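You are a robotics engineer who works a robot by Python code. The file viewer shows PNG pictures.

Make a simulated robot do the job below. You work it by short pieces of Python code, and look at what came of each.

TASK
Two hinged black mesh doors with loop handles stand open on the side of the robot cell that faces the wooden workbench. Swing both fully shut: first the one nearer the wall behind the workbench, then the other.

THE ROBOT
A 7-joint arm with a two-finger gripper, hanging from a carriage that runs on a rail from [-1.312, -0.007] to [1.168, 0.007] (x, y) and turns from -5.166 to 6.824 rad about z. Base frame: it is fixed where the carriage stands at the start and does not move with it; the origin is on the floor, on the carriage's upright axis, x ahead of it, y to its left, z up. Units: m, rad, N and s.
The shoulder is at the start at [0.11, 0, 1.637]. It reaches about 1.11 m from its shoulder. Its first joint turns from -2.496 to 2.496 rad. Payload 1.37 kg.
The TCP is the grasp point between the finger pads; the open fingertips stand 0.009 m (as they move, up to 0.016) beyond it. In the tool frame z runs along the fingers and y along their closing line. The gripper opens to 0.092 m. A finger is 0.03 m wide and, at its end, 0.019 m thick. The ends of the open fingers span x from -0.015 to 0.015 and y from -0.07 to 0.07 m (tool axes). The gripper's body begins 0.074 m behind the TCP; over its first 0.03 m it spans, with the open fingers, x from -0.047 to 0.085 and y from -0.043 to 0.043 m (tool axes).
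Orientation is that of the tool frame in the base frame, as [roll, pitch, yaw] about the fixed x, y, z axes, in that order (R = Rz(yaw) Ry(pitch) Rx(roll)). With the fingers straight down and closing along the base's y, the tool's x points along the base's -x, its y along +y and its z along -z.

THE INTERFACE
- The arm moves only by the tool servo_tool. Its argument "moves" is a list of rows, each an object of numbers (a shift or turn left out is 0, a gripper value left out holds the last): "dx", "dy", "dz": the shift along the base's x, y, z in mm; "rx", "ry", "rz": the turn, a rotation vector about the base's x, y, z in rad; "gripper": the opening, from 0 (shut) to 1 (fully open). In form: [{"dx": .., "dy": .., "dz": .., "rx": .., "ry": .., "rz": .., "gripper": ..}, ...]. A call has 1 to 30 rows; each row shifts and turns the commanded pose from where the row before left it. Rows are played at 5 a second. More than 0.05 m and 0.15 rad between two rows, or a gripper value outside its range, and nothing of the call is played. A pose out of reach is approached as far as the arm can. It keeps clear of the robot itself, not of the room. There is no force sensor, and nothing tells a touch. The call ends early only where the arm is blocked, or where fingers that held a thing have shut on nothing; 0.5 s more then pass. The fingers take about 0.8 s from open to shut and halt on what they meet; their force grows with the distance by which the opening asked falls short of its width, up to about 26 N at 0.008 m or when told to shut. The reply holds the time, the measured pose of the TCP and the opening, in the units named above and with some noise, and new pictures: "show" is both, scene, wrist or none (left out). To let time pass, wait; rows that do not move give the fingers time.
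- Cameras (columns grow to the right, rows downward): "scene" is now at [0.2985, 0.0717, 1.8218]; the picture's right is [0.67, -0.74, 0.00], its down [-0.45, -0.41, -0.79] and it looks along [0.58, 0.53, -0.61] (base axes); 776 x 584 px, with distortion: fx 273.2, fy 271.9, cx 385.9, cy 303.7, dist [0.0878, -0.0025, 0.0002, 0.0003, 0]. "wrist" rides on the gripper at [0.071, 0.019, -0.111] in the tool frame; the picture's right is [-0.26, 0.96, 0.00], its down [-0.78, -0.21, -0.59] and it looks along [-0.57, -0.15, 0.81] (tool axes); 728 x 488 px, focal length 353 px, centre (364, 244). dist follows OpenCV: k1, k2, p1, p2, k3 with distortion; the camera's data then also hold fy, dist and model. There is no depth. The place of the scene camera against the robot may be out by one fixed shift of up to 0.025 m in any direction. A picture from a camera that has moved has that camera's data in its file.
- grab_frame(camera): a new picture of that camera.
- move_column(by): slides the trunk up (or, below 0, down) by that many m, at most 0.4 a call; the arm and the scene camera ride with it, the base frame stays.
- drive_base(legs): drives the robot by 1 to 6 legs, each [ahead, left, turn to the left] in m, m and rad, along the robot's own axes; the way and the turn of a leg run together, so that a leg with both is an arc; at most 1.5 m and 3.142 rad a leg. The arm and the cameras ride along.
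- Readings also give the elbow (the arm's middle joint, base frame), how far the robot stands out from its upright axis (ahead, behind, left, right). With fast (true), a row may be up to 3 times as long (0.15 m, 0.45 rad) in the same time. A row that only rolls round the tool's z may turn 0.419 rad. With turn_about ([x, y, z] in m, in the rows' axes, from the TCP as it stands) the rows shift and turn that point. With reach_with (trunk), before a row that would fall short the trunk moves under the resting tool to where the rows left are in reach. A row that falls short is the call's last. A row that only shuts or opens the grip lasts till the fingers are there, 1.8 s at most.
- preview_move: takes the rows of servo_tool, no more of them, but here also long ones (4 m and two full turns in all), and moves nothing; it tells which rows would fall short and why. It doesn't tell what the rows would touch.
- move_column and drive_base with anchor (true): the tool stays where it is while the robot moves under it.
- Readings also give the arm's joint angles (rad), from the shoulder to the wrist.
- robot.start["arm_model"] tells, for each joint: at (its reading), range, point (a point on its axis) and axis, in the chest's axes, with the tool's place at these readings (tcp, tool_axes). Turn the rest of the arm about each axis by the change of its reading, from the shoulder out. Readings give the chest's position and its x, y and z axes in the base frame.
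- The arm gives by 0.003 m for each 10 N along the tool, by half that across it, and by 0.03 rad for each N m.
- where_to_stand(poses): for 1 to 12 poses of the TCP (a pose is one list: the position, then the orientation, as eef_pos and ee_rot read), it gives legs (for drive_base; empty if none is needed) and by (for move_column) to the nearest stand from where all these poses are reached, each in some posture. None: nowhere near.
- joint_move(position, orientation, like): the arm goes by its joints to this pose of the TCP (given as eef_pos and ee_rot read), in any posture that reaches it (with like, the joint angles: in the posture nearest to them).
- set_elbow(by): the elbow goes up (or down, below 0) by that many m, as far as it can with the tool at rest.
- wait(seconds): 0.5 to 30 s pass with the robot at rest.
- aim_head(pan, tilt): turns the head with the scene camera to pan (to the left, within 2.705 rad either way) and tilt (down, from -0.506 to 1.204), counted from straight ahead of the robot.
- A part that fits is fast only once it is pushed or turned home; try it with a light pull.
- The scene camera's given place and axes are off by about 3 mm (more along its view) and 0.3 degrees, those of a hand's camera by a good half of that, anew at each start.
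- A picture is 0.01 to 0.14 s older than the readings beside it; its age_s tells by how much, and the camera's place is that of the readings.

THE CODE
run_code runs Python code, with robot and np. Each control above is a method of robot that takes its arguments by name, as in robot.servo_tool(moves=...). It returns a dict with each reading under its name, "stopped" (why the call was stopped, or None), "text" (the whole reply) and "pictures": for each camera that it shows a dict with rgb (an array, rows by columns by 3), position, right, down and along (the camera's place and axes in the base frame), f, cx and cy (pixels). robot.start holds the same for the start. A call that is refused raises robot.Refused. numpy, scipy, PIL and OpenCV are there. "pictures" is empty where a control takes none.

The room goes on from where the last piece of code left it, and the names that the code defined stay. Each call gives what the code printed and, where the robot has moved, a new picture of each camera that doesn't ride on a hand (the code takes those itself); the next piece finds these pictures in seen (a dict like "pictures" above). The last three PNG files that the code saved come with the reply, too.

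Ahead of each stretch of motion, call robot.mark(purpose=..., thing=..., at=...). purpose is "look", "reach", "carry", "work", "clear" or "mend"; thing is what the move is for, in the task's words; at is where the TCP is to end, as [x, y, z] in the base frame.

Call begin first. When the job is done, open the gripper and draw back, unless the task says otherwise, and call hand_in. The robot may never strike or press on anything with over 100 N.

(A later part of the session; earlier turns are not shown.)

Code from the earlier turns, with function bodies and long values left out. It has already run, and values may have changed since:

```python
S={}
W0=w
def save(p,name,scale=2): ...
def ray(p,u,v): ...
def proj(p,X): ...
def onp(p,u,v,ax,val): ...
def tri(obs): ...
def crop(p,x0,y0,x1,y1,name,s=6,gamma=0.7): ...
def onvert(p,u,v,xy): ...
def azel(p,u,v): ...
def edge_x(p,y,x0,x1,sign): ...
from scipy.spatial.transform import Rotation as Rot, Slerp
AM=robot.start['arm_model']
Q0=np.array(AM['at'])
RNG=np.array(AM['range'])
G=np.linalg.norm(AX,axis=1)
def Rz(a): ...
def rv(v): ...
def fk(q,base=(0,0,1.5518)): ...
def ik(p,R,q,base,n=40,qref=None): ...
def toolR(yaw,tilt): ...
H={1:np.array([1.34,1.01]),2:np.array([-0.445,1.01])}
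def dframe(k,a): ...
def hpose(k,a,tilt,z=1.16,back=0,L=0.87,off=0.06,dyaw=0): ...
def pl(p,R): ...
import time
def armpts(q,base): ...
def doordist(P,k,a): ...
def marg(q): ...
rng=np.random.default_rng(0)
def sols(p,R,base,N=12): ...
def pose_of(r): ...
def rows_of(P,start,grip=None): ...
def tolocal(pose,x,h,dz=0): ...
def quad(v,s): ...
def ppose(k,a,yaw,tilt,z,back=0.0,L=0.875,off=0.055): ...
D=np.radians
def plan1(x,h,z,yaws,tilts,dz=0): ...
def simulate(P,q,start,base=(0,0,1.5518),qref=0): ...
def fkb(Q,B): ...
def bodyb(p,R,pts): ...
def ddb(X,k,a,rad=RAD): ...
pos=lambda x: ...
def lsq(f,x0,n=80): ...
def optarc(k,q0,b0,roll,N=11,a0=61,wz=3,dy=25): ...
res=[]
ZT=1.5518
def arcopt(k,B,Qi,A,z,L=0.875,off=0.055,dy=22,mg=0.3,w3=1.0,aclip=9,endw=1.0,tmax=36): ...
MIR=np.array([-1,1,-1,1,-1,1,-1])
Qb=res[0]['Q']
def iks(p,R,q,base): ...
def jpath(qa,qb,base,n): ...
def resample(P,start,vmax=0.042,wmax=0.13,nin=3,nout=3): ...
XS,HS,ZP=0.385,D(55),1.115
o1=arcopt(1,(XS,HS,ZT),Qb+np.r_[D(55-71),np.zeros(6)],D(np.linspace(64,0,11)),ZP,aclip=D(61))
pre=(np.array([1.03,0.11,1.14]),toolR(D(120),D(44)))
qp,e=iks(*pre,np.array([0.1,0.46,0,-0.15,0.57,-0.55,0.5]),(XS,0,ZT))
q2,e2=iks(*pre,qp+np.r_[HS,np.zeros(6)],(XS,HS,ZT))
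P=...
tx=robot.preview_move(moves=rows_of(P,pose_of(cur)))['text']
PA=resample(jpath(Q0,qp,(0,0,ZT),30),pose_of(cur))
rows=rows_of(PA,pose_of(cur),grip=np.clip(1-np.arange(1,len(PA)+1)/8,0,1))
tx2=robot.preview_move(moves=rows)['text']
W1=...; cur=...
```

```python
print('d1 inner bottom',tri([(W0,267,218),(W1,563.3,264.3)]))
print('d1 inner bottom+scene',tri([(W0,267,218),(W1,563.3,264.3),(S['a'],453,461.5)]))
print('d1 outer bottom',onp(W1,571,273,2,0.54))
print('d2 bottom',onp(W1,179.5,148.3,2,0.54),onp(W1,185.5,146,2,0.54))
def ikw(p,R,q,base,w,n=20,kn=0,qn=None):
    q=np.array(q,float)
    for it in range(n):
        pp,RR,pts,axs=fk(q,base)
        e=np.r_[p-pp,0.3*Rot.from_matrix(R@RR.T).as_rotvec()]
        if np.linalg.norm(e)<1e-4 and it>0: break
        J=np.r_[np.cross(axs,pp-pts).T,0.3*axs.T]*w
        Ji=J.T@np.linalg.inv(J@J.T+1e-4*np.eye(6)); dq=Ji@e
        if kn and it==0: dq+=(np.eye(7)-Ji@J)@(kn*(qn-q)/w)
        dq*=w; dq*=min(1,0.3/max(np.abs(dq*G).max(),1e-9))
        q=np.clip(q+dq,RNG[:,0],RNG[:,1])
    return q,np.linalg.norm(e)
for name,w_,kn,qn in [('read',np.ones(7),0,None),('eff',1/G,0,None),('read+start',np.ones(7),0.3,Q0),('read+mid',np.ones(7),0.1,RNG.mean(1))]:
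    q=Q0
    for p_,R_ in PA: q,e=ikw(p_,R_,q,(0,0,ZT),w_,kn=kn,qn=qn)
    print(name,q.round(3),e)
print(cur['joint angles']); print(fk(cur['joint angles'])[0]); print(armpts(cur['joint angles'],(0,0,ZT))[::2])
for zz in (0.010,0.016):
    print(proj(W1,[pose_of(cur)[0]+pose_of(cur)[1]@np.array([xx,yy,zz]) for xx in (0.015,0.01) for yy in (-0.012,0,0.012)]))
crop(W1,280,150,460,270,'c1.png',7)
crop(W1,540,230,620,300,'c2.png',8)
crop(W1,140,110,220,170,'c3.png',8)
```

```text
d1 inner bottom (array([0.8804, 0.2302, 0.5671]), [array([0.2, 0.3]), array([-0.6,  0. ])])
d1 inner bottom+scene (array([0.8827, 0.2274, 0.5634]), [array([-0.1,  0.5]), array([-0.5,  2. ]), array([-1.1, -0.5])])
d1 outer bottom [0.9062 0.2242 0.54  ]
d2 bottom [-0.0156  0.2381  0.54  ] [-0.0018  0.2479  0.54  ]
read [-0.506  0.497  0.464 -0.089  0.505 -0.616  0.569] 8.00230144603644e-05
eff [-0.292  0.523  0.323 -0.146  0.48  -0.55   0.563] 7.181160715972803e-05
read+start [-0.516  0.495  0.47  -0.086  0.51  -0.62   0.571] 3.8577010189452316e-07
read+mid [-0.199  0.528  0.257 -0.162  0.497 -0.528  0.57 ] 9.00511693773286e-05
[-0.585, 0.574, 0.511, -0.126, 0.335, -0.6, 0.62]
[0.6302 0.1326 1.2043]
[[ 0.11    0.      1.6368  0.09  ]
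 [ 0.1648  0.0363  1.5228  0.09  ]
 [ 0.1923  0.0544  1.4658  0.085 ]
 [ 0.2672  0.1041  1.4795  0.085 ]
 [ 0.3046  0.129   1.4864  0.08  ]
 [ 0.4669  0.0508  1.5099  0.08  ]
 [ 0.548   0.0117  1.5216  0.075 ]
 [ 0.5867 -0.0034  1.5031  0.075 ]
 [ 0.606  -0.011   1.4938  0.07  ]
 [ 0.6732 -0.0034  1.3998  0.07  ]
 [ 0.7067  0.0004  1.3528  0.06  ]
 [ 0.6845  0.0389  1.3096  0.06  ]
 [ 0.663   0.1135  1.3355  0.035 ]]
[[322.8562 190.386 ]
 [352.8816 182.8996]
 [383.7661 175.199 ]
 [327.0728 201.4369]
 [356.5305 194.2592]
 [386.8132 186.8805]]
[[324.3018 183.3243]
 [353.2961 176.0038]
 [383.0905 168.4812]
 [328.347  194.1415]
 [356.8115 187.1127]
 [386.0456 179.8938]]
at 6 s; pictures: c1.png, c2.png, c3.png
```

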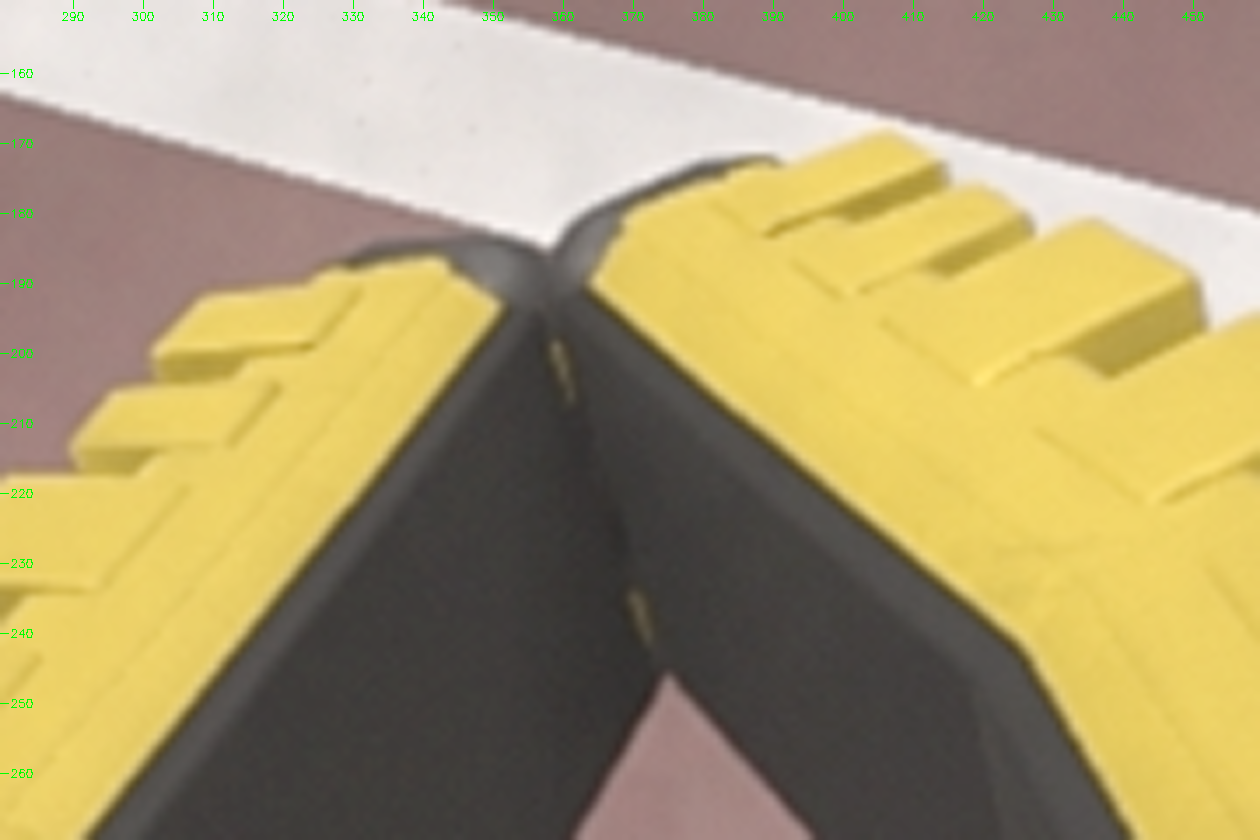

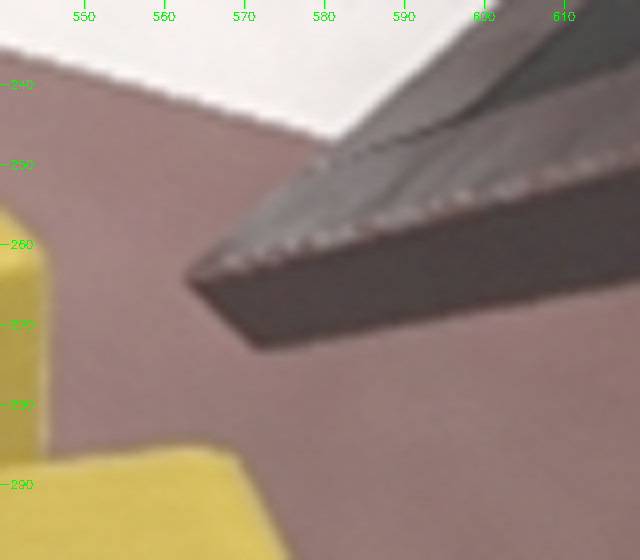

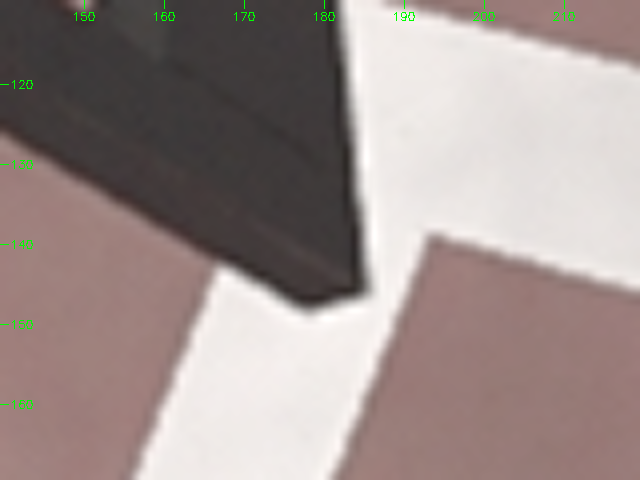

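```python
l=0.0682
CH=[(0,0.085,2),(1,0,1),(1,-l,1),(1,-2*l,1),(2,-3*l,0),(2,-4*l,0),(3,-5*l,1),(3,-6*l,1),(3,-7*l,1),(3,-8*l,1),(4,-9*l,2),(5,-9*l-.061,1),(5,-10*l-.061,1),(5,-11*l-.061,1),(6,-11*l-.121,2)]
TCPZ=np.array([0.11,0,-11*l-.121-.153]); TAZ=np.diag([-1.,1,-1])
KE=np.array([[[0,-a[2],a[1]],[a[2],0,-a[0]],[-a[1],a[0],0]] for a in -np.eye(3)]); KE2=KE@KE
def fkb(Q,B,jac=False):
    Q=np.asarray(Q,float); B=np.broadcast_to(np.asarray(B,float),Q.shape[:-1]+(3,))
    c,s=np.cos(B[...,1]),np.sin(B[...,1]); R=np.zeros(Q.shape[:-1]+(3,3)); R[...,0,0]=c;R[...,0,1]=-s;R[...,1,0]=s;R[...,1,1]=c;R[...,2,2]=1
    t=np.stack([B[...,0],B[...,0]*0.0056,B[...,2]],-1); pts=[];axs=[]
    for j,z,ax in CH:
        P_=np.array([0.11,0,z]); pw=R@P_+t; pts.append(pw); axs.append(-R[...,ax]); a=Q[...,j][...,None,None]
        R=R@(np.eye(3)+np.sin(a)*KE[ax]+(1-np.cos(a))*KE2[ax]); t=pw-R@P_
    p=R@TCPZ+t
    if jac:
        Jf=np.c_[np.cross(axs,p-np.array(pts)),axs]; J=np.zeros((6,7))
        for (j,_,_),c in zip(CH,Jf): J[:,j]+=c
        return p,R@TAZ,J
    return p,R@TAZ,np.stack(pts,-2)
RAD=np.array([.09]*4+[.08]*6+[.075]*4+[.065,.06,.035])
def bodyb(p,R,pts):
    return np.concatenate([pts,(p-0.11*R[...,2])[...,None,:],(p+R@np.array([.071,.019,-.12]))[...,None,:]],-2)
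def ddb(X,k,a):
    s=-1 if k==1 else 1; a=np.asarray(a)[...,None]
    dx=X[...,0]-H[k][0];dy=X[...,1]-H[k][1]
    U=dx*s*np.cos(a)-dy*np.sin(a); N=-dx*s*np.sin(a)-dy*np.cos(a)
    return np.sqrt(np.maximum(np.maximum(-U,U-0.9),0)**2+np.maximum(np.abs(N+0.005)-0.015,0)**2+1e-8)-RAD
print(fkb(Q0,(0,0,0))[0],AM['tcp']); print(fkb(cur['joint angles'],(0.0012,0,1.5514))[0],cur['eef_pos'],fkb(cur['joint angles'],(0.0012,0,1.5514))[2][9],cur['elbow'])
def ikw(p,R,q,base,w,n=20,kn=0,qn=None,wr=0.3):
    q=np.array(q,float)
    for it in range(n):
        pp,RR,J=fkb(q,base,True)
        e=np.r_[p-pp,wr*Rot.from_matrix(R@RR.T).as_rotvec()]
        if np.linalg.norm(e)<1e-4 and it>0: break
        J[3:]*=wr; ww=w.copy()
        for rep in range(3):
            Jw=J*ww; Ji=Jw.T@np.linalg.inv(Jw@Jw.T+1e-4*np.eye(6)); dq=Ji@e
            if np.any(kn) and it==0: dq+=(np.eye(7)-Ji@Jw)@(kn*(qn-q)/w)
            dq*=ww
            bad=((q<=RNG[:,0]+1e-9)&(dq<0))|((q>=RNG[:,1]-1e-9)&(dq>0))
            if not bad.any(): break
            ww[bad]=0
        dq*=min(1,0.3/max(np.abs(dq*G).max(),1e-9))
        q=np.clip(q+dq,RNG[:,0],RNG[:,1])
    return q,np.linalg.norm(e)
for name,w_,kn,qn in [('read',np.ones(7),0,None),('eff',1/G,0,None),('sqrt',G**-.5,0,None),('read+start',np.ones(7),0.3,Q0),('read+mid',np.ones(7),0.1,RNG.mean(1)),('read+mid',np.ones(7),0.02,RNG.mean(1))]:
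    q=Q0
    for p_,R_ in PA: q,e=ikw(p_,R_,q,(0,0,ZT),w_,kn=kn,qn=qn)
    print(name,q.round(3),e)
print(cur['joint angles'])
t=time.time();res=[]
for i in range(40):
    q0=rng.uniform(RNG[:,0],RNG[:,1])*0.7;q0[2]=0;q0[0]=0.5
    rl=rng.choice([0,np.pi,np.pi/2,-np.pi/2])
    if i<6: q0=np.array([1,0.45,0,-0.2,1,-0.5,0.3])+rng.normal(0,0.1,7); rl=0
    res.append(optarc(1,q0,[rng.uniform(0.3,0.7),rng.uniform(0.5,2),1.55],rl))
    if time.time()-t>40:break
res.sort(key=lambda o:o['cost'])
for o in res[:12]:
    print(round(o['cost'],2),o['B'],round(o['z'],3),round(o['roll'],2),o['yaw'][::2].round(),o['tilt'][::2].round()); print(o['Q'][::5].round(2))
```

```text
[ 0.5239  0.6008 -0.2724] [0.5237, 0.6006, -0.2724]
[0.6477 0.107  1.1389] [0.6461, 0.108, 1.1398] [ 0.563  -0.0122  1.4561] [0.5638, -0.0129, 1.4587]
read [-0.706  0.519  0.566 -0.061  0.483 -0.66   0.659] 7.121185296981928e-07
eff [-0.735  0.495  0.579 -0.037  0.563 -0.681  0.686] 7.685402535203255e-05
sqrt [-0.729  0.501  0.576 -0.043  0.542 -0.676  0.679] 9.667560114030648e-05
read+start [-0.602  0.572  0.521 -0.122  0.339 -0.604  0.623] 1.0775627073889791e-06
read+mid [ 0.901  0.356 -0.5    0.106  0.343 -0.68   1.267] 9.907691431199718e-06
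read+mid [-0.666  0.544  0.55  -0.087  0.41  -0.636  0.638] 9.326732952120481e-07
[-0.585, 0.574, 0.511, -0.126, 0.335, -0.6, 0.62]
0.98 [0.5221 1.6084 1.6368] 1.105 0 [130. 147. 152. 141. 128. 107.] [ 39.  19.   1. -11.  -8.  12.]
[[ 1.79  0.48 -0.01 -0.1   0.53 -0.58  0.59]
 [ 1.35  0.38 -0.12 -0.22  1.06 -0.58  0.26]
 [ 0.18  0.38 -0.05 -0.1   2.57 -0.22  0.35]]
0.98 [0.5145 1.5378 1.6372] 1.105 0 [130. 147. 152. 141. 128. 107.] [ 39.  19.   1. -11.  -8.  12.]
[[ 1.72  0.48 -0.01 -0.1   0.53 -0.58  0.59]
 [ 1.28  0.38 -0.11 -0.22  1.06 -0.58  0.26]
 [ 0.11  0.38 -0.05 -0.1   2.57 -0.22  0.35]]
0.98 [0.5124 1.5185 1.6372] 1.105 0 [130. 147. 152. 141. 128. 107.] [ 39.  19.   1. -11.  -8.  12.]
[[ 1.7   0.48 -0.   -0.1   0.53 -0.58  0.59]
 [ 1.26  0.38 -0.11 -0.22  1.06 -0.58  0.26]
 [ 0.09  0.38 -0.05 -0.1   2.57 -0.22  0.35]]
0.99 [0.5076 1.476  1.6372] 1.105 0 [130. 147. 152. 141. 128. 107.] [ 39.  19.   1. -11.  -8.  12.]
[[ 1.66  0.48 -0.   -0.1   0.53 -0.58  0.59]
 [ 1.21  0.38 -0.11 -0.22  1.06 -0.58  0.26]
 [ 0.05  0.38 -0.04 -0.1   2.57 -0.22  0.35]]
1.05 [0.4479 0.9924 1.6211] 1.105 -1.57 [129. 147. 152. 141. 128. 104.] [ 39.  19.   1. -12.  -8.  13.]
[[ 1.17  0.48 -0.02 -0.1  -2.58  0.58 -0.94]
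 [ 0.73  0.39 -0.13 -0.23 -2.04  0.58 -1.27]
 [-0.48  0.39 -0.03 -0.09 -0.51  0.2  -1.23]]
1.06 [0.4449 0.9609 1.6212] 1.105 0 [130. 148. 153. 141. 128. 105.] [ 39.  20.   1. -11.  -8.  14.]
[[ 1.1   0.49  0.01 -0.11  0.55 -0.58  0.62]
 [ 0.68  0.39 -0.12 -0.23  1.1  -0.58  0.3 ]
 [-0.51  0.39 -0.03 -0.09  2.57 -0.19  0.4 ]]
1.45 [0.4992 1.034  1.6123] 1.105 1.57 [130. 148. 148. 129. 102.  87.] [ 31.  12.  -6. -15. -13.  11.]
[[ 1.25  0.5  -0.02 -0.16 -2.55  0.58  2.09]
 [ 1.43  0.3  -0.39 -0.22 -2.18  0.5   1.96]
 [ 2.19 -0.32 -0.13 -0.   -2.58  0.13  1.23]]
2.14 [0.4447 0.9454 1.6256] 1.105 1.57 [130. 148. 152. 141. 129.  91.] [39. 19.  3. -6.  3. 31.]
[[ 1.07  0.48  0.01 -0.1   0.55 -0.58 -0.95]
 [ 0.88  0.39 -0.24 -0.22  1.08 -0.54 -1.21]
 [-0.24  0.37 -0.27 -0.01  1.94  0.07 -0.55]]
2.16 [0.424  0.7797 1.6114] 1.105 1.57 [130. 148. 152. 141. 129.  90.] [39. 20.  2. -7.  2. 30.]
[[ 0.89  0.49  0.01 -0.11  0.57 -0.58 -0.93]
 [ 0.69  0.4  -0.25 -0.22  1.11 -0.55 -1.19]
 [-0.45  0.38 -0.25 -0.01  1.95  0.07 -0.52]]
2.17 [0.4246 0.8126 1.6077] 1.105 3.14 [129. 148. 152. 141. 129.  90.] [39. 20.  4. -5.  4. 30.]
[[ 0.95  0.49 -0.01 -0.11  0.57 -0.58 -2.49]
 [ 0.86  0.4  -0.32 -0.22  1.09 -0.53 -2.71]
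 [-0.36  0.38 -0.28 -0.01  1.9   0.08 -2.06]]
2.81 [0.497  1.0072 1.6181] 1.105 3.14 [130. 147. 147. 134. 115.  88.] [31. 12. -4. -8.  3. 31.]
[[ 1.26  0.49 -0.05 -0.15  0.6  -0.58 -2.61]
 [ 1.5   0.3  -0.44 -0.22  0.88 -0.48 -2.67]
 [ 2.18 -0.31 -0.15 -0.11 -0.19  0.13 -2.71]]
3.42 [0.5108 1.5764 1.6169] 1.105 0 [130. 147. 152. 141. 127.  88.] [ 39.  19.   0. -14. -15.  20.]
[[ 1.77  0.49 -0.02 -0.11  0.54 -0.58  0.6 ]
 [ 1.51  0.38 -0.21 -0.22  1.05 -0.57  0.34]
 [ 0.1   0.24 -0.12  0.16  2.38  0.07  0.61]]
at 6 s; pictures: none, as the robot has not moved
```

```python
ONE=np.ones(7)
def sim(P,q,base,kn,qn):
    out=[];es=[]
    for p_,R_ in P:
        q,e=ikw(p_,R_,q,base,ONE,kn=kn,qn=qn); out.append(q);es.append(e)
    return np.array(out),np.array(es)
for kn in (0.3,0.4,0.5,0.8): print(kn,sim(PA,Q0,(0,0,ZT),kn,Q0)[0][-1].round(3))
qc=np.array(cur['joint angles'])
for x,h,dz in [(0.385,55,0),(0.42,55,0.07),(0.39,35,0.0),(0.447,90,0.07)]:
    B=(x,D(h),ZT+dz)
    o1=arcopt(1,B,res[0]['Q']+np.r_[D(h-92),np.zeros(6)],D(np.linspace(64,0,11)),1.11,aclip=D(61))
    o2=arcopt(2,B,res[0]['Q']*MIR+np.r_[D(h-90),np.zeros(6)],D(np.linspace(62,0,11)),1.11,aclip=D(59.5))
    print('==',x,h,dz,o1['cost'],o2['cost'],o1['yaw'].round(),o1['tilt'].round(),o1['Q'][:,2].round(2))
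    pre=(pose_of(cur)[0]+[x,0,0],pose_of(cur)[1])
    PT_=[tolocal(pre,x,D(h)*s,dz*s) for s in np.linspace(0,1,7)[1:]]
    print(robot.preview_move(moves=rows_of(PT_+[tolocal((p,R),x,D(h),dz) for p,R in zip(o1['p'],o1['R'])],pose_of(cur)))['text'][:200])
    qs,es=sim(resample(PT_,pose_of(cur)),qc,(0,0,ZT),0.4,Q0); print('after turn',qs[-1].round(2),es.max())
    q=qs[-1];st=pre
    for p_,R_,a in zip(o1['p'],o1['R'],o1['A']):
        qs,es=sim(resample([(p_,R_)],st,nin=0,nout=0),q,B,0.4,Q0); q=qs[-1]; st=(p_,R_)
        c=ddb(bodyb(*fkb(q,B)),1,min(a,D(61)))[:15]
        print('  ',round(np.degrees(a)),q.round(2),es.max().round(3),c.min().round(3),c.argmin())
```

```text
0.3 [-0.602  0.572  0.521 -0.122  0.339 -0.604  0.623]
0.4 [-0.598  0.573  0.519 -0.124  0.336 -0.603  0.623]
0.5 [-0.597  0.574  0.519 -0.125  0.335 -0.602  0.623]
0.8 [-0.596  0.574  0.519 -0.125  0.335 -0.602  0.623]
== 0.385 55 0 4.497270212855498 4.197902607011161 [128. 137. 145. 151. 150. 145. 139. 133. 126. 119. 106.] [41. 31. 22. 12.  3. -4. -5. -5. -4. -3.  3.] [-0.01 -0.07 -0.14 -0.23 -0.32 -0.41 -0.48 -0.49 -0.42 -0.28 -0.1 ]
every row is in reach
after turn [ 0.85  0.49  0.25 -0.02  0.55 -0.68  0.73] 4.407095378769026e-05
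   64 [ 0.77  0.48  0.22 -0.02  0.59 -0.68  0.72] 0.0 0.077 8
   58 [ 0.56  0.51  0.33 -0.11  0.49 -0.68  0.5 ] 0.0 0.057 8
   51 [ 0.4   0.52  0.38 -0.16  0.45 -0.68  0.38] 0.0 0.058 7
   45 [ 0.27  0.51  0.37 -0.2   0.51 -0.68  0.33] 0.0 0.078 6
   38 [ 0.12  0.49  0.38 -0.23  0.68 -0.68  0.3 ] 0.0 0.123 6
   32 [-0.15  0.47  0.45 -0.25  0.93 -0.68  0.28] 0.0 0.139 14
   26 [-0.42  0.47  0.51 -0.27  1.17 -0.65  0.28] 0.0 0.137 14
   19 [-0.57  0.47  0.48 -0.29  1.45 -0.61  0.29] 0.0 0.137 14
   13 [-0.68  0.47  0.41 -0.28  1.81 -0.56  0.36] 0.0 0.138 14
   6 [-0.74  0.45  0.31 -0.23  2.18 -0.49  0.47] 0.0 0.139 14
   0 [-0.81  0.39  0.23 -0.1   2.48 -0.3   0.61] 0.0 0.146 14
== 0.42 55 0.07 2.2717711677657 2.6346146808454995 [129. 138. 145. 149. 149. 145. 139. 133. 126. 118. 104.] [39. 29. 20. 10.  2. -4. -5. -5. -3.  2. 14.] [-0.   -0.02 -0.05 -0.09 -0.15 -0.22 -0.28 -0.29 -0.25 -0.16 -0.04]
would fall short: row 6 (row 6: joint 6 at its end (1 is at the shoulder); short by 0.035 m and 0.052 rad; another posture of the arm reaches the last pose; with reach_with the robot looks for a place
after turn [ 1.16  0.42  0.04  0.05  0.59 -0.67  0.84] 0.012966063280659286
   64 [ 0.77  0.43  0.22 -0.    0.65 -0.67  0.66] 0.002 0.074 8
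   58 [ 0.54  0.45  0.31 -0.08  0.59 -0.68  0.45] 0.0 0.047 7
   51 [ 0.38  0.45  0.35 -0.14  0.58 -0.68  0.32] 0.0 0.05 6
   45 [ 0.24  0.44  0.35 -0.17  0.67 -0.68  0.27] 0.0 0.077 6
   38 [ 0.09  0.42  0.34 -0.2   0.86 -0.68  0.25] 0.0 0.127 6
   32 [-0.15  0.4   0.37 -0.22  1.15 -0.68  0.24] 0.0 0.139 14
   26 [-0.34  0.4   0.36 -0.25  1.41 -0.65  0.22] 0.0 0.138 14
   19 [-0.48  0.41  0.32 -0.27  1.72 -0.61  0.25] 0.0 0.138 14
   13 [-0.59  0.41  0.26 -0.25  2.05 -0.55  0.33] 0.0 0.139 14
   6 [-0.69  0.4   0.21 -0.18  2.3  -0.43  0.46] 0.0 0.139 14
   0 [-0.76  0.36  0.14 -0.04  2.41 -0.19  0.7 ] 0.0 0.144 14
== 0.39 35 0.0 3.935077770557247 4.352679993705643 [131. 140. 149. 153. 151. 146. 140. 133. 126. 119. 105.] [37. 28. 18.  9. -1. -4. -5. -5. -4. -1.  8.] [-0.01 -0.08 -0.17 -0.26 -0.35 -0.44 -0.49 -0.48 -0.41 -0.26 -0.07]
every row is in reach
after turn [ 0.18  0.5   0.44 -0.04  0.51 -0.68  0.65] 3.629883190812257e-05
   64 [ 0.27  0.49  0.3  -0.06  0.57 -0.68  0.63] 0.0 0.072 8
   58 [ 0.13  0.52  0.35 -0.13  0.47 -0.68  0.46] 0.0 0.054 7
   51 [-0.01  0.52  0.37 -0.18  0.45 -0.68  0.36] 0.0 0.061 6
   45 [-0.14  0.51  0.37 -0.21  0.55 -0.68  0.32] 0.0 0.091 6
   38 [-0.3   0.48  0.38 -0.24  0.76 -0.68  0.28] 0.0 0.139 6
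   32 [-0.58  0.47  0.46 -0.26  0.98 -0.67  0.26] 0.0 0.138 14
   26 [-0.75  0.48  0.46 -0.3   1.22 -0.62  0.24] 0.0 0.137 14
   19 [-0.99  0.47  0.47 -0.3   1.54 -0.6   0.3 ] 0.0 0.137 14
   13 [-1.02  0.48  0.35 -0.29  1.9  -0.54  0.34] 0.0 0.138 14
   6 [-1.09  0.45  0.26 -0.21  2.23 -0.45  0.48] 0.0 0.139 14
   0 [-1.14  0.39  0.17 -0.06  2.41 -0.22  0.7 ] 0.0 0.146 14
== 0.447 90 0.07 3.421363406165293 1.8996725762655418 [126. 135. 142. 146. 147. 144. 139. 133. 126. 118. 104.] [44. 34. 24. 14.  5. -2. -5. -5. -4.  1. 10.] [ 0.01 -0.01 -0.03 -0.06 -0.1  -0.16 -0.21 -0.24 -0.21 -0.14 -0.04]
would fall short: row 4, 5, 6, 7 (row 4: joint 6 at its end (1 is at the shoulder); short by 0.031 m and 0.052 rad; another posture of the arm reaches the last pose; with reach_with the robot looks fo
after turn [ 1.78  0.44  0.03  0.03  0.46 -0.67  0.78] 0.09132660351414845
   64 [ 1.52  0.43  0.14  0.02  0.61 -0.66  0.76] 0.061 0.083 8
   58 [ 1.23  0.44  0.29 -0.05  0.62 -0.68  0.53] 0.0 0.052 8
   51 [ 1.05  0.45  0.35 -0.11  0.59 -0.68  0.37] 0.0 0.05 7
   45 [ 0.9   0.44  0.36 -0.16  0.66 -0.68  0.31] 0.0 0.071 6
   38 [ 0.77  0.42  0.34 -0.18  0.82 -0.68  0.28] 0.0 0.116 6
   32 [ 0.58  0.4   0.34 -0.21  1.08 -0.68  0.27] 0.0 0.14 14
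   26 [ 0.25  0.38  0.41 -0.22  1.42 -0.68  0.31] 0.0 0.138 14
   19 [ 0.08  0.39  0.38 -0.24  1.7  -0.64  0.33] 0.0 0.137 14
   13 [-0.03  0.39  0.33 -0.23  2.01 -0.58  0.4 ] 0.0 0.139 14
   6 [-0.13  0.38  0.27 -0.18  2.27 -0.46  0.51] 0.0 0.14 14
   0 [-0.19  0.34  0.2  -0.04  2.47 -0.24  0.69] 0.0 0.146 14
at 6 s; pictures: scene
```

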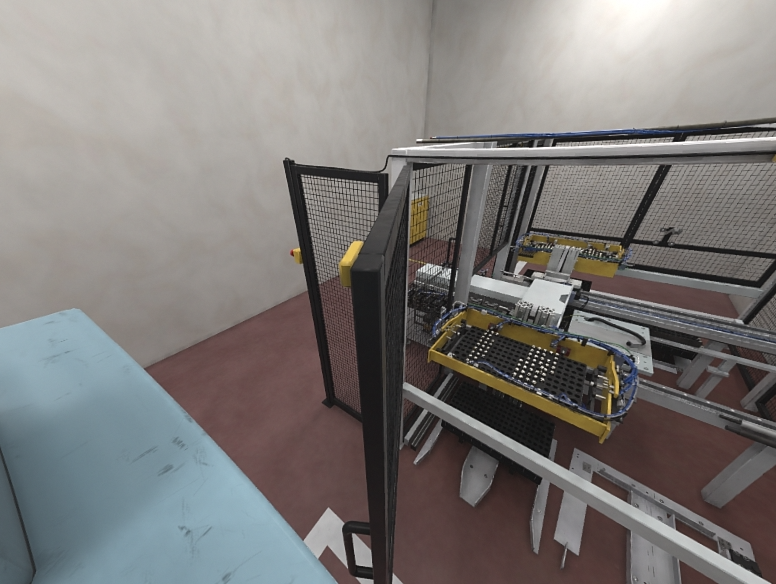

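```python
print(fkb(qc,(0,0,ZT))[2])
S['b2']=robot.grab_frame(camera='scene')['pictures']['scene']
robot.mark(purpose='reach',thing='loop handle of the door nearer the wall',at=[1.03,0.11,1.14])
cur=robot.drive_base(legs=[[0.385,0.003,0]]); print(cur['text'])
S['c']=cur['pictures']['scene']
W2=robot.grab_frame(camera='wrist')['pictures']['wrist']; save(W2,'w2.png'); save(S['c'],'s2.png')
```

```text
[[ 0.11    0.      1.6368]
 [ 0.11    0.      1.5518]
 [ 0.1409  0.0204  1.4945]
 [ 0.1927  0.0548  1.4665]
 [ 0.2489  0.092   1.4768]
 [ 0.3164  0.0967  1.4858]
 [ 0.3778  0.0676  1.4911]
 [ 0.4399  0.0395  1.488 ]
 [ 0.5015  0.0127  1.4764]
 [ 0.5618 -0.0122  1.4565]
 [ 0.6197 -0.035   1.4286]
 [ 0.6716 -0.0553  1.4037]
 [ 0.7128 -0.0525  1.3494]
 [ 0.723  -0.0252  1.2878]
 [ 0.7014  0.012   1.2459]]
time: 8.4
eef_pos: [1.0314, 0.1061, 1.1388]
ee_rot: [3.137, -0.8, 2.097]
width: 0.0
joint angles: [-0.586, 0.574, 0.511, -0.127, 0.333, -0.6, 0.62]
elbow: [0.9492, -0.0102, 1.456]
trunk travel left (down, up): [-0.469, 0.112]
robot x, y, heading: [0.3848, 0.0025, -0.006]
stands out: [0.788, 0.14, 0.173, 0.125]
chest position: [0.3864, 0.0021, 1.5535]
chest axes: [[1.0, -0.0057, 0.0], [0.0057, 1.0, 0.0], [0.0, 0.0, 1.0]]
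head pan, tilt: [2.201, 0.55]
at 8 s; pictures: scene, w2.png, s2.png
```

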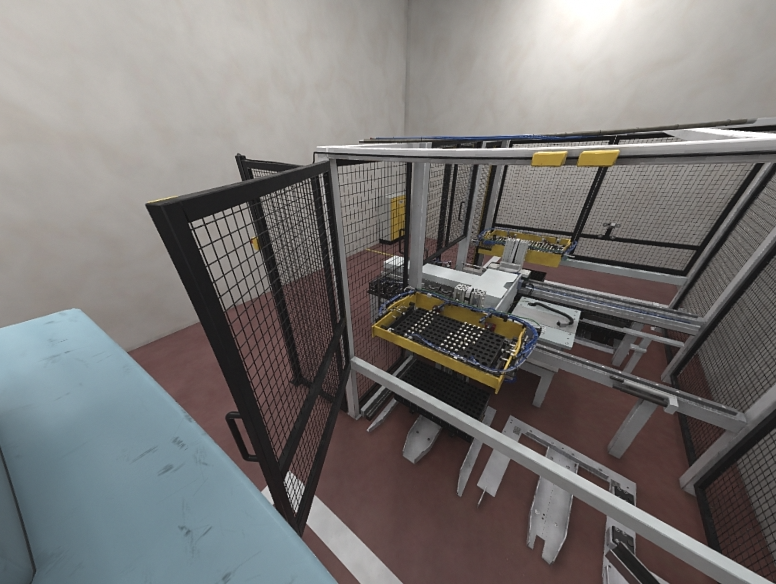

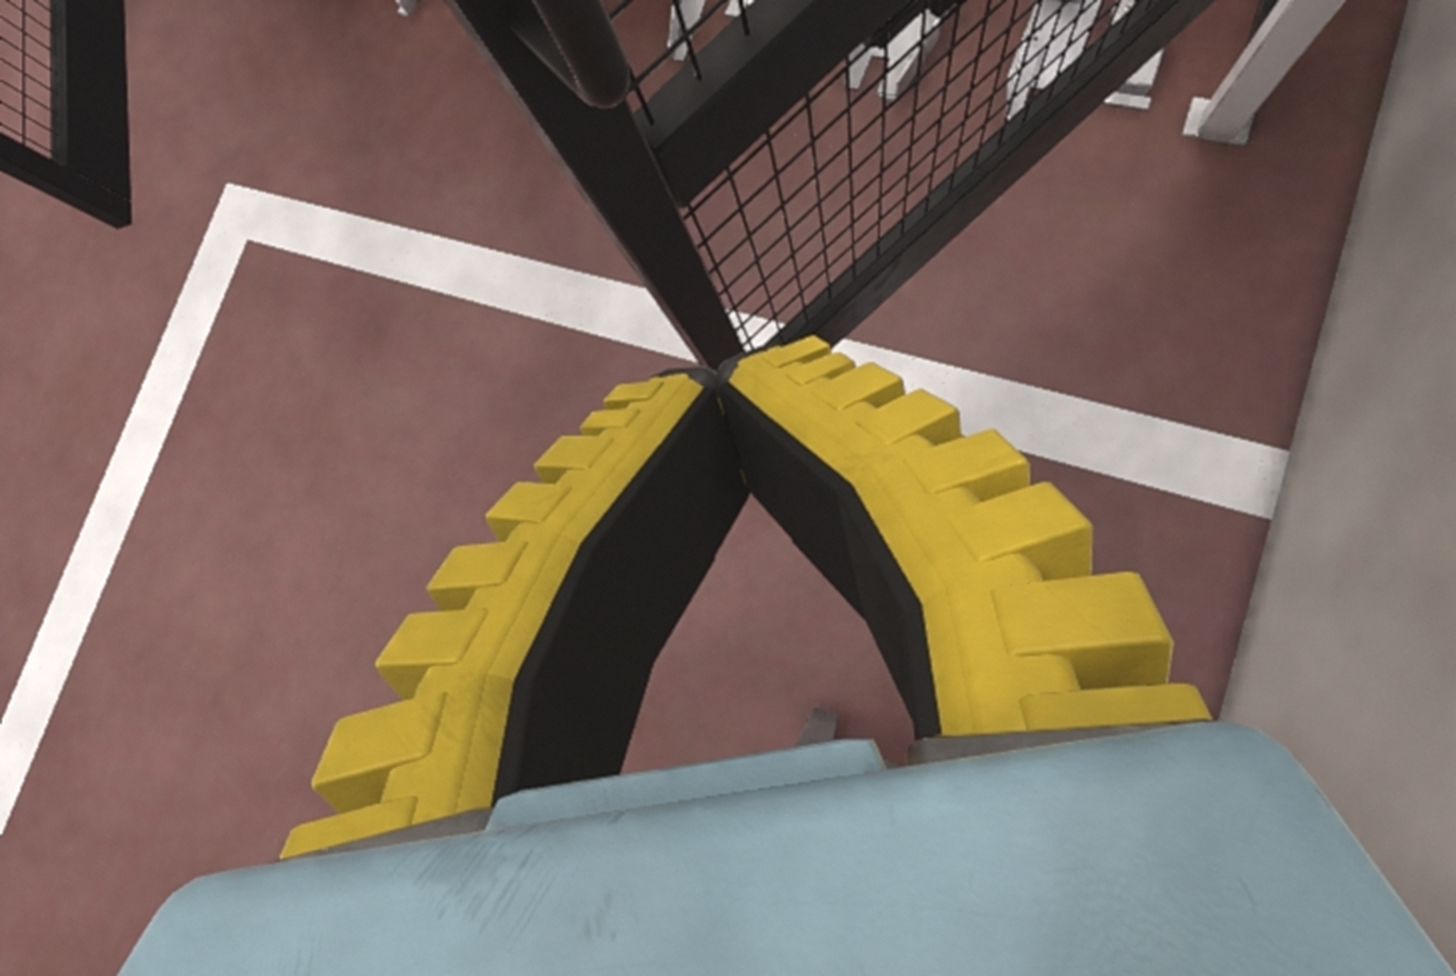

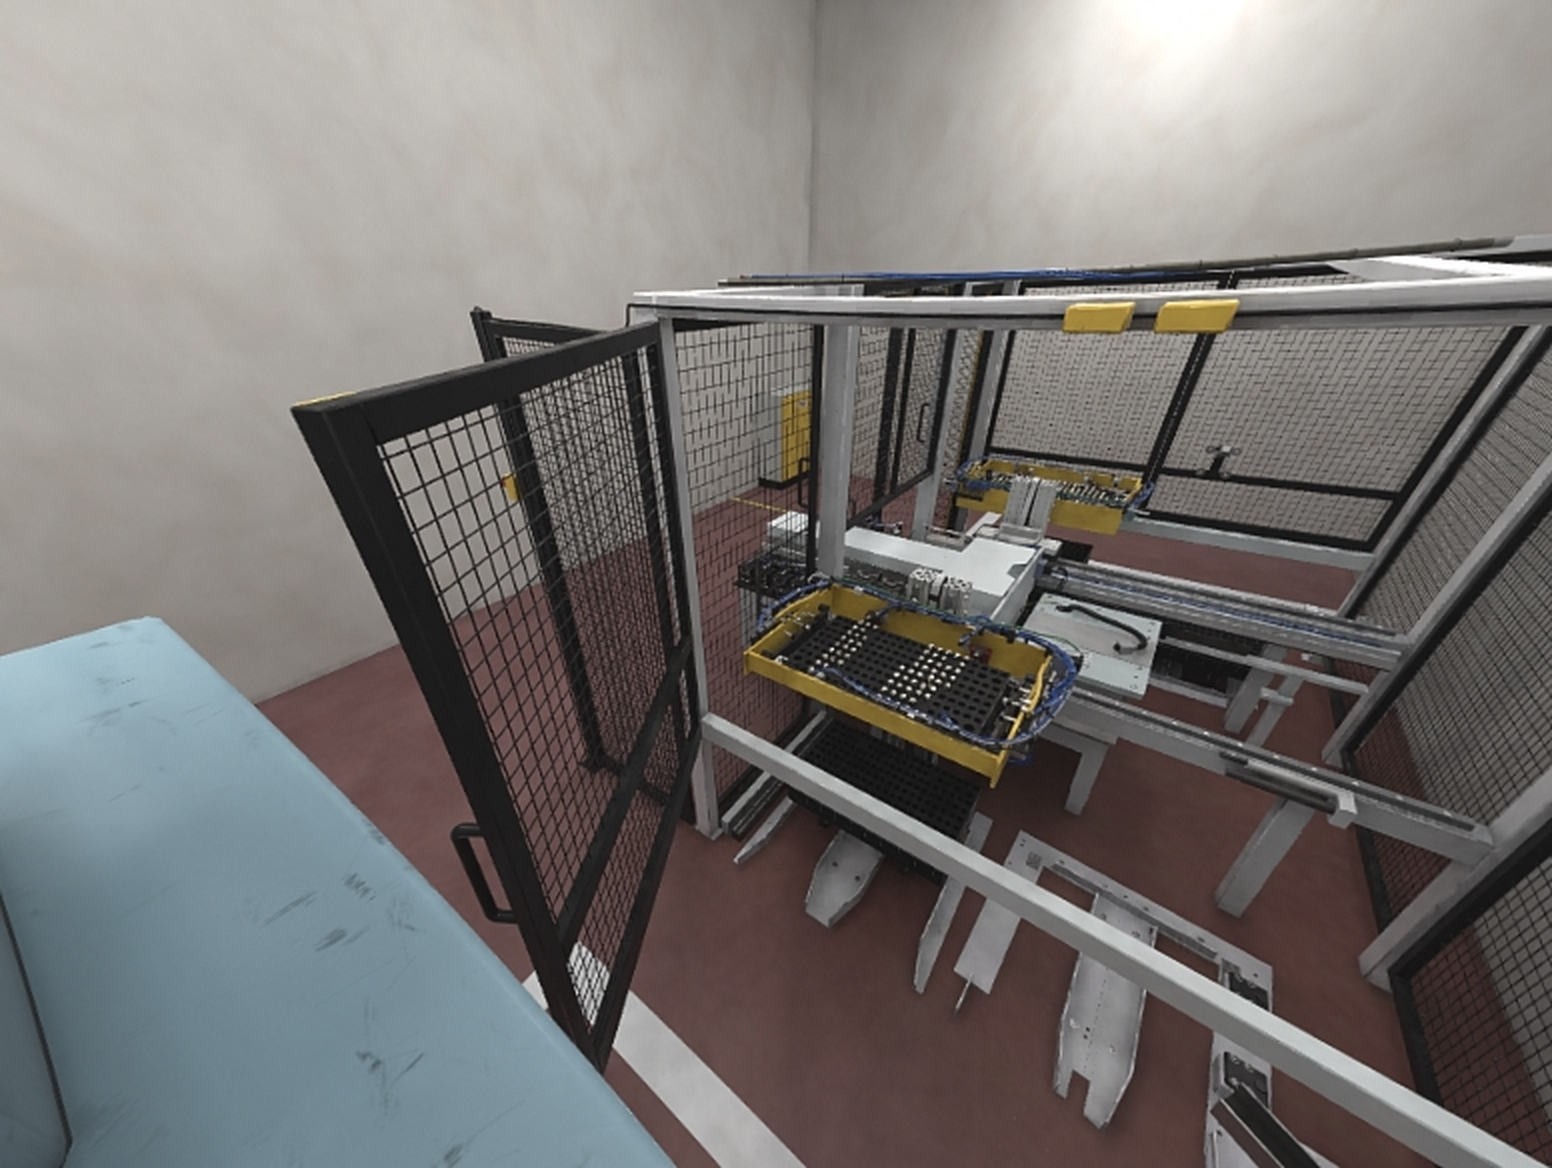

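```python
print('handle1 low corner',tri([(S['a'],487.5,377),(W2,301,39)]))
print('handle2 top',tri([(S['b'],347,527.5),(S['c'],229,417)]),'low',tri([(S['b'],352.5,569.5),(S['c'],246,457)]))
print('d2 top outer',tri([(S['b'],350.5,271),(S['c'],145.5,204.5)]))
print('hinge2 top',tri([(S['b'],408,165),(S['c'],329,161)]))
H[1]=np.array([1.325,1.0]);H[2]=np.array([-0.445,1.0])
qc=np.array(cur['joint angles']); x=0.385
def about(pose,h,x=0.385): 
    c=np.array([x,0.002,0]); return Rz(-h)@(pose[0]-c)+c,Rz(-h)@pose[1]
for h in (35,45,55):
  for yaws,tilts in [((128,138,103),(38,8,8)),((125,130,100),(36,10,10)),((122,122,100),(36,10,10)),((122,118,100),(30,5,8)),((128,135,103),(36,18,12))]:
    B=(x,D(h),ZT); pre=pose_of(cur)
    PT_=[about(pre,D(h)*s) for s in np.linspace(0,1,5)[1:]]
    A=np.linspace(64,0,17)
    P=[ppose(1,D(a),D(quad(yaws,1-a/64)),D(quad(tilts,1-a/64)),1.115,L=0.865) for a in A]
    tx=robot.preview_move(moves=rows_of(PT_+[about(p_,D(h)) for p_ in P],pre))['text'][:90]
    qs,es=sim(resample(PT_,pre),qc,(x,0,ZT),0.5,Q0)
    qs,es=sim(resample(P[:1],pre),qs[-1],B,0.5,Q0)
    qs,es=sim(P,qs[-1],B,0.5,Q0)
    c=ddb(bodyb(*fkb(qs,B)),1,np.minimum(D(A),D(61)))[:,:15]
    print(h,yaws,tilts,'cl',c.min().round(3),'err',es.max().round(3),'j3',qs[:,2].max().round(2),'j4',qs[:,3].min().round(2),qs[-1].round(2),tx)
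```

```text
handle1 low corner (array([0.9396, 0.2132, 1.0834]), [array([-0.3, -0.5]), array([-1. ,  2.7])])
handle2 top (array([-0.0336,  0.2302,  1.2326]), [array([-0.5,  0.8]), array([ 0.4, -0.5])]) low (array([-0.0313,  0.2293,  1.0665]), [array([-0.2,  0.4]), array([ 0.2, -0.2])])
d2 top outer (array([0.0089, 0.2391, 1.7379]), [array([-0.4,  1.2]), array([ 0.2, -0.7])])
hinge2 top (array([-0.4338,  1.0283,  1.7348]), [array([-0.1,  1.1]), array([-0.1, -0.9])])
35 (128, 138, 103) (38, 8, 8) cl 0.031 err 0.027 j3 0.63 j4 -0.3 [-1.29  0.42  0.26 -0.12  2.51 -0.25  0.59] would fall short: row 11, 12, 13, 14, 15, 16, 17, 18, 19, 20, 21 (row 11: joint 3, 4 at it
35 (125, 130, 100) (36, 10, 10) cl 0.037 err 0.056 j3 0.63 j4 -0.3 [-1.38  0.43  0.3  -0.12  2.55 -0.23  0.59] would fall short: row 9, 10, 11, 12, 13, 14, 15, 16, 17, 18, 19, 20, 21 (row 9: joint 3, 4
35 (122, 122, 100) (36, 10, 10) cl 0.045 err 0.079 j3 0.63 j4 -0.3 [-1.38  0.43  0.3  -0.12  2.55 -0.23  0.58] would fall short: row 8, 9, 10, 11, 12, 13, 14, 15, 16, 17, 18, 19, 20, 21 (row 8: joint 2
35 (122, 118, 100) (30, 5, 8) cl 0.055 err 0.079 j3 0.63 j4 -0.3 [-1.35  0.42  0.28 -0.12  2.61 -0.24  0.53] would fall short: row 9, 10, 11, 12, 13, 14, 15, 16, 17, 18, 19, 20, 21 (row 9: joint 3, 4
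35 (128, 135, 103) (36, 18, 12) cl 0.029 err 0.105 j3 0.63 j4 -0.3 [-1.36  0.43  0.31 -0.12  2.39 -0.23  0.7 ] would fall short: row 9, 10, 11, 12, 13, 14, 15, 16, 17, 18, 19, 20, 21 (row 9: joint 2, 3
45 (128, 138, 103) (38, 8, 8) cl 0.032 err 0.026 j3 0.63 j4 -0.3 [-1.19  0.43  0.33 -0.14  2.48 -0.28  0.6 ] would fall short: row 11, 12, 13, 14, 15, 16, 17, 18, 19, 20, 21 (row 11: joint 3, 4 at it
45 (125, 130, 100) (36, 10, 10) cl 0.037 err 0.055 j3 0.63 j4 -0.3 [-1.27  0.44  0.36 -0.15  2.52 -0.26  0.57] would fall short: row 10, 11, 12, 13, 14, 15, 16, 17, 18, 19, 20, 21 (row 10: joint 3, 4 a
45 (122, 122, 100) (36, 10, 10) cl 0.046 err 0.078 j3 0.63 j4 -0.3 [-1.26  0.44  0.36 -0.15  2.52 -0.26  0.57] would fall short: row 9, 10, 11, 12, 13, 14, 15, 16, 17, 18, 19, 20, 21 (row 9: joint 3, 4
45 (122, 118, 100) (30, 5, 8) cl 0.053 err 0.078 j3 0.63 j4 -0.3 [-1.23  0.44  0.34 -0.15  2.57 -0.27  0.52] would fall short: row 9, 10, 11, 12, 13, 14, 15, 16, 17, 18, 19, 20, 21 (row 9: joint 3, 4
45 (128, 135, 103) (36, 18, 12) cl 0.028 err 0.058 j3 0.63 j4 -0.3 [-1.24  0.45  0.36 -0.14  2.37 -0.25  0.68] would fall short: row 9, 10, 11, 12, 13, 14, 15, 16, 17, 18, 19, 20, 21 (row 9: joint 2, 3
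55 (128, 138, 103) (38, 8, 8) cl 0.037 err 0.024 j3 0.63 j4 -0.3 [-1.05  0.44  0.37 -0.16  2.44 -0.3   0.59] would fall short: row 12, 13, 14, 15, 16, 17, 18, 19 (row 12: joint 3, 4 at its end (1 is 
55 (125, 130, 100) (36, 10, 10) cl 0.039 err 0.053 j3 0.63 j4 -0.3 [-1.12  0.45  0.4  -0.17  2.48 -0.28  0.58] would fall short: row 10, 11, 12, 13, 14, 15, 16, 17, 18, 19, 20, 21 (row 10: joint 3, 4 a
55 (122, 122, 100) (36, 10, 10) cl 0.044 err 0.075 j3 0.63 j4 -0.3 [-1.12  0.45  0.4  -0.17  2.48 -0.28  0.57] would fall short: row 9, 10, 11, 12, 13, 14, 15, 16, 17, 18, 19, 20, 21 (row 9: joint 3, 4
55 (122, 118, 100) (30, 5, 8) cl 0.074 err 0.075 j3 0.63 j4 -0.3 [-1.09  0.45  0.38 -0.17  2.53 -0.29  0.53] would fall short: row 10, 11, 12, 13, 14, 15, 16, 17, 18, 19, 20, 21 (row 10: joint 3, 4 a
55 (128, 135, 103) (36, 18, 12) cl 0.064 err 0.105 j3 0.63 j4 -0.3 [-1.08  0.46  0.4  -0.17  2.34 -0.28  0.64] would fall short: row 10, 11, 12, 13, 14, 15, 16, 17, 18, 19, 20, 21 (row 10: joint 2, 3,
at 8 s; pictures: scene
```

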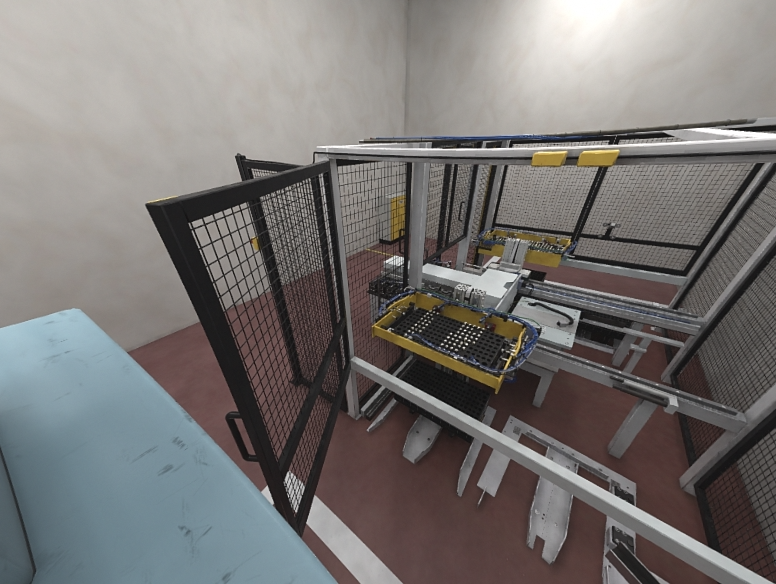

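```python
robot.mark(purpose='look',thing='the door nearer the wall',at=cur['eef_pos'])
cur=robot.aim_head(pan=0.15,tilt=0.75); print(cur['text'])
S['d']=cur['pictures']['scene']; save(S['d'],'s3.png')
```

```text
time: 10.7
eef_pos: [1.0319, 0.1061, 1.1388]
ee_rot: [3.137, -0.8, 2.097]
width: 0.0
joint angles: [-0.586, 0.574, 0.511, -0.127, 0.333, -0.6, 0.62]
elbow: [0.9492, -0.0102, 1.456]
trunk travel left (down, up): [-0.469, 0.112]
robot x, y, heading: [0.3881, -0.0012, -0.005]
stands out: [0.788, 0.14, 0.173, 0.124]
chest position: [0.3869, 0.002, 1.5535]
chest axes: [[1.0, -0.0057, 0.0], [0.0057, 1.0, 0.0], [0.0, 0.0, 1.0]]
head pan, tilt: [0.15, 0.75]
at 11 s; pictures: scene, s3.png
```

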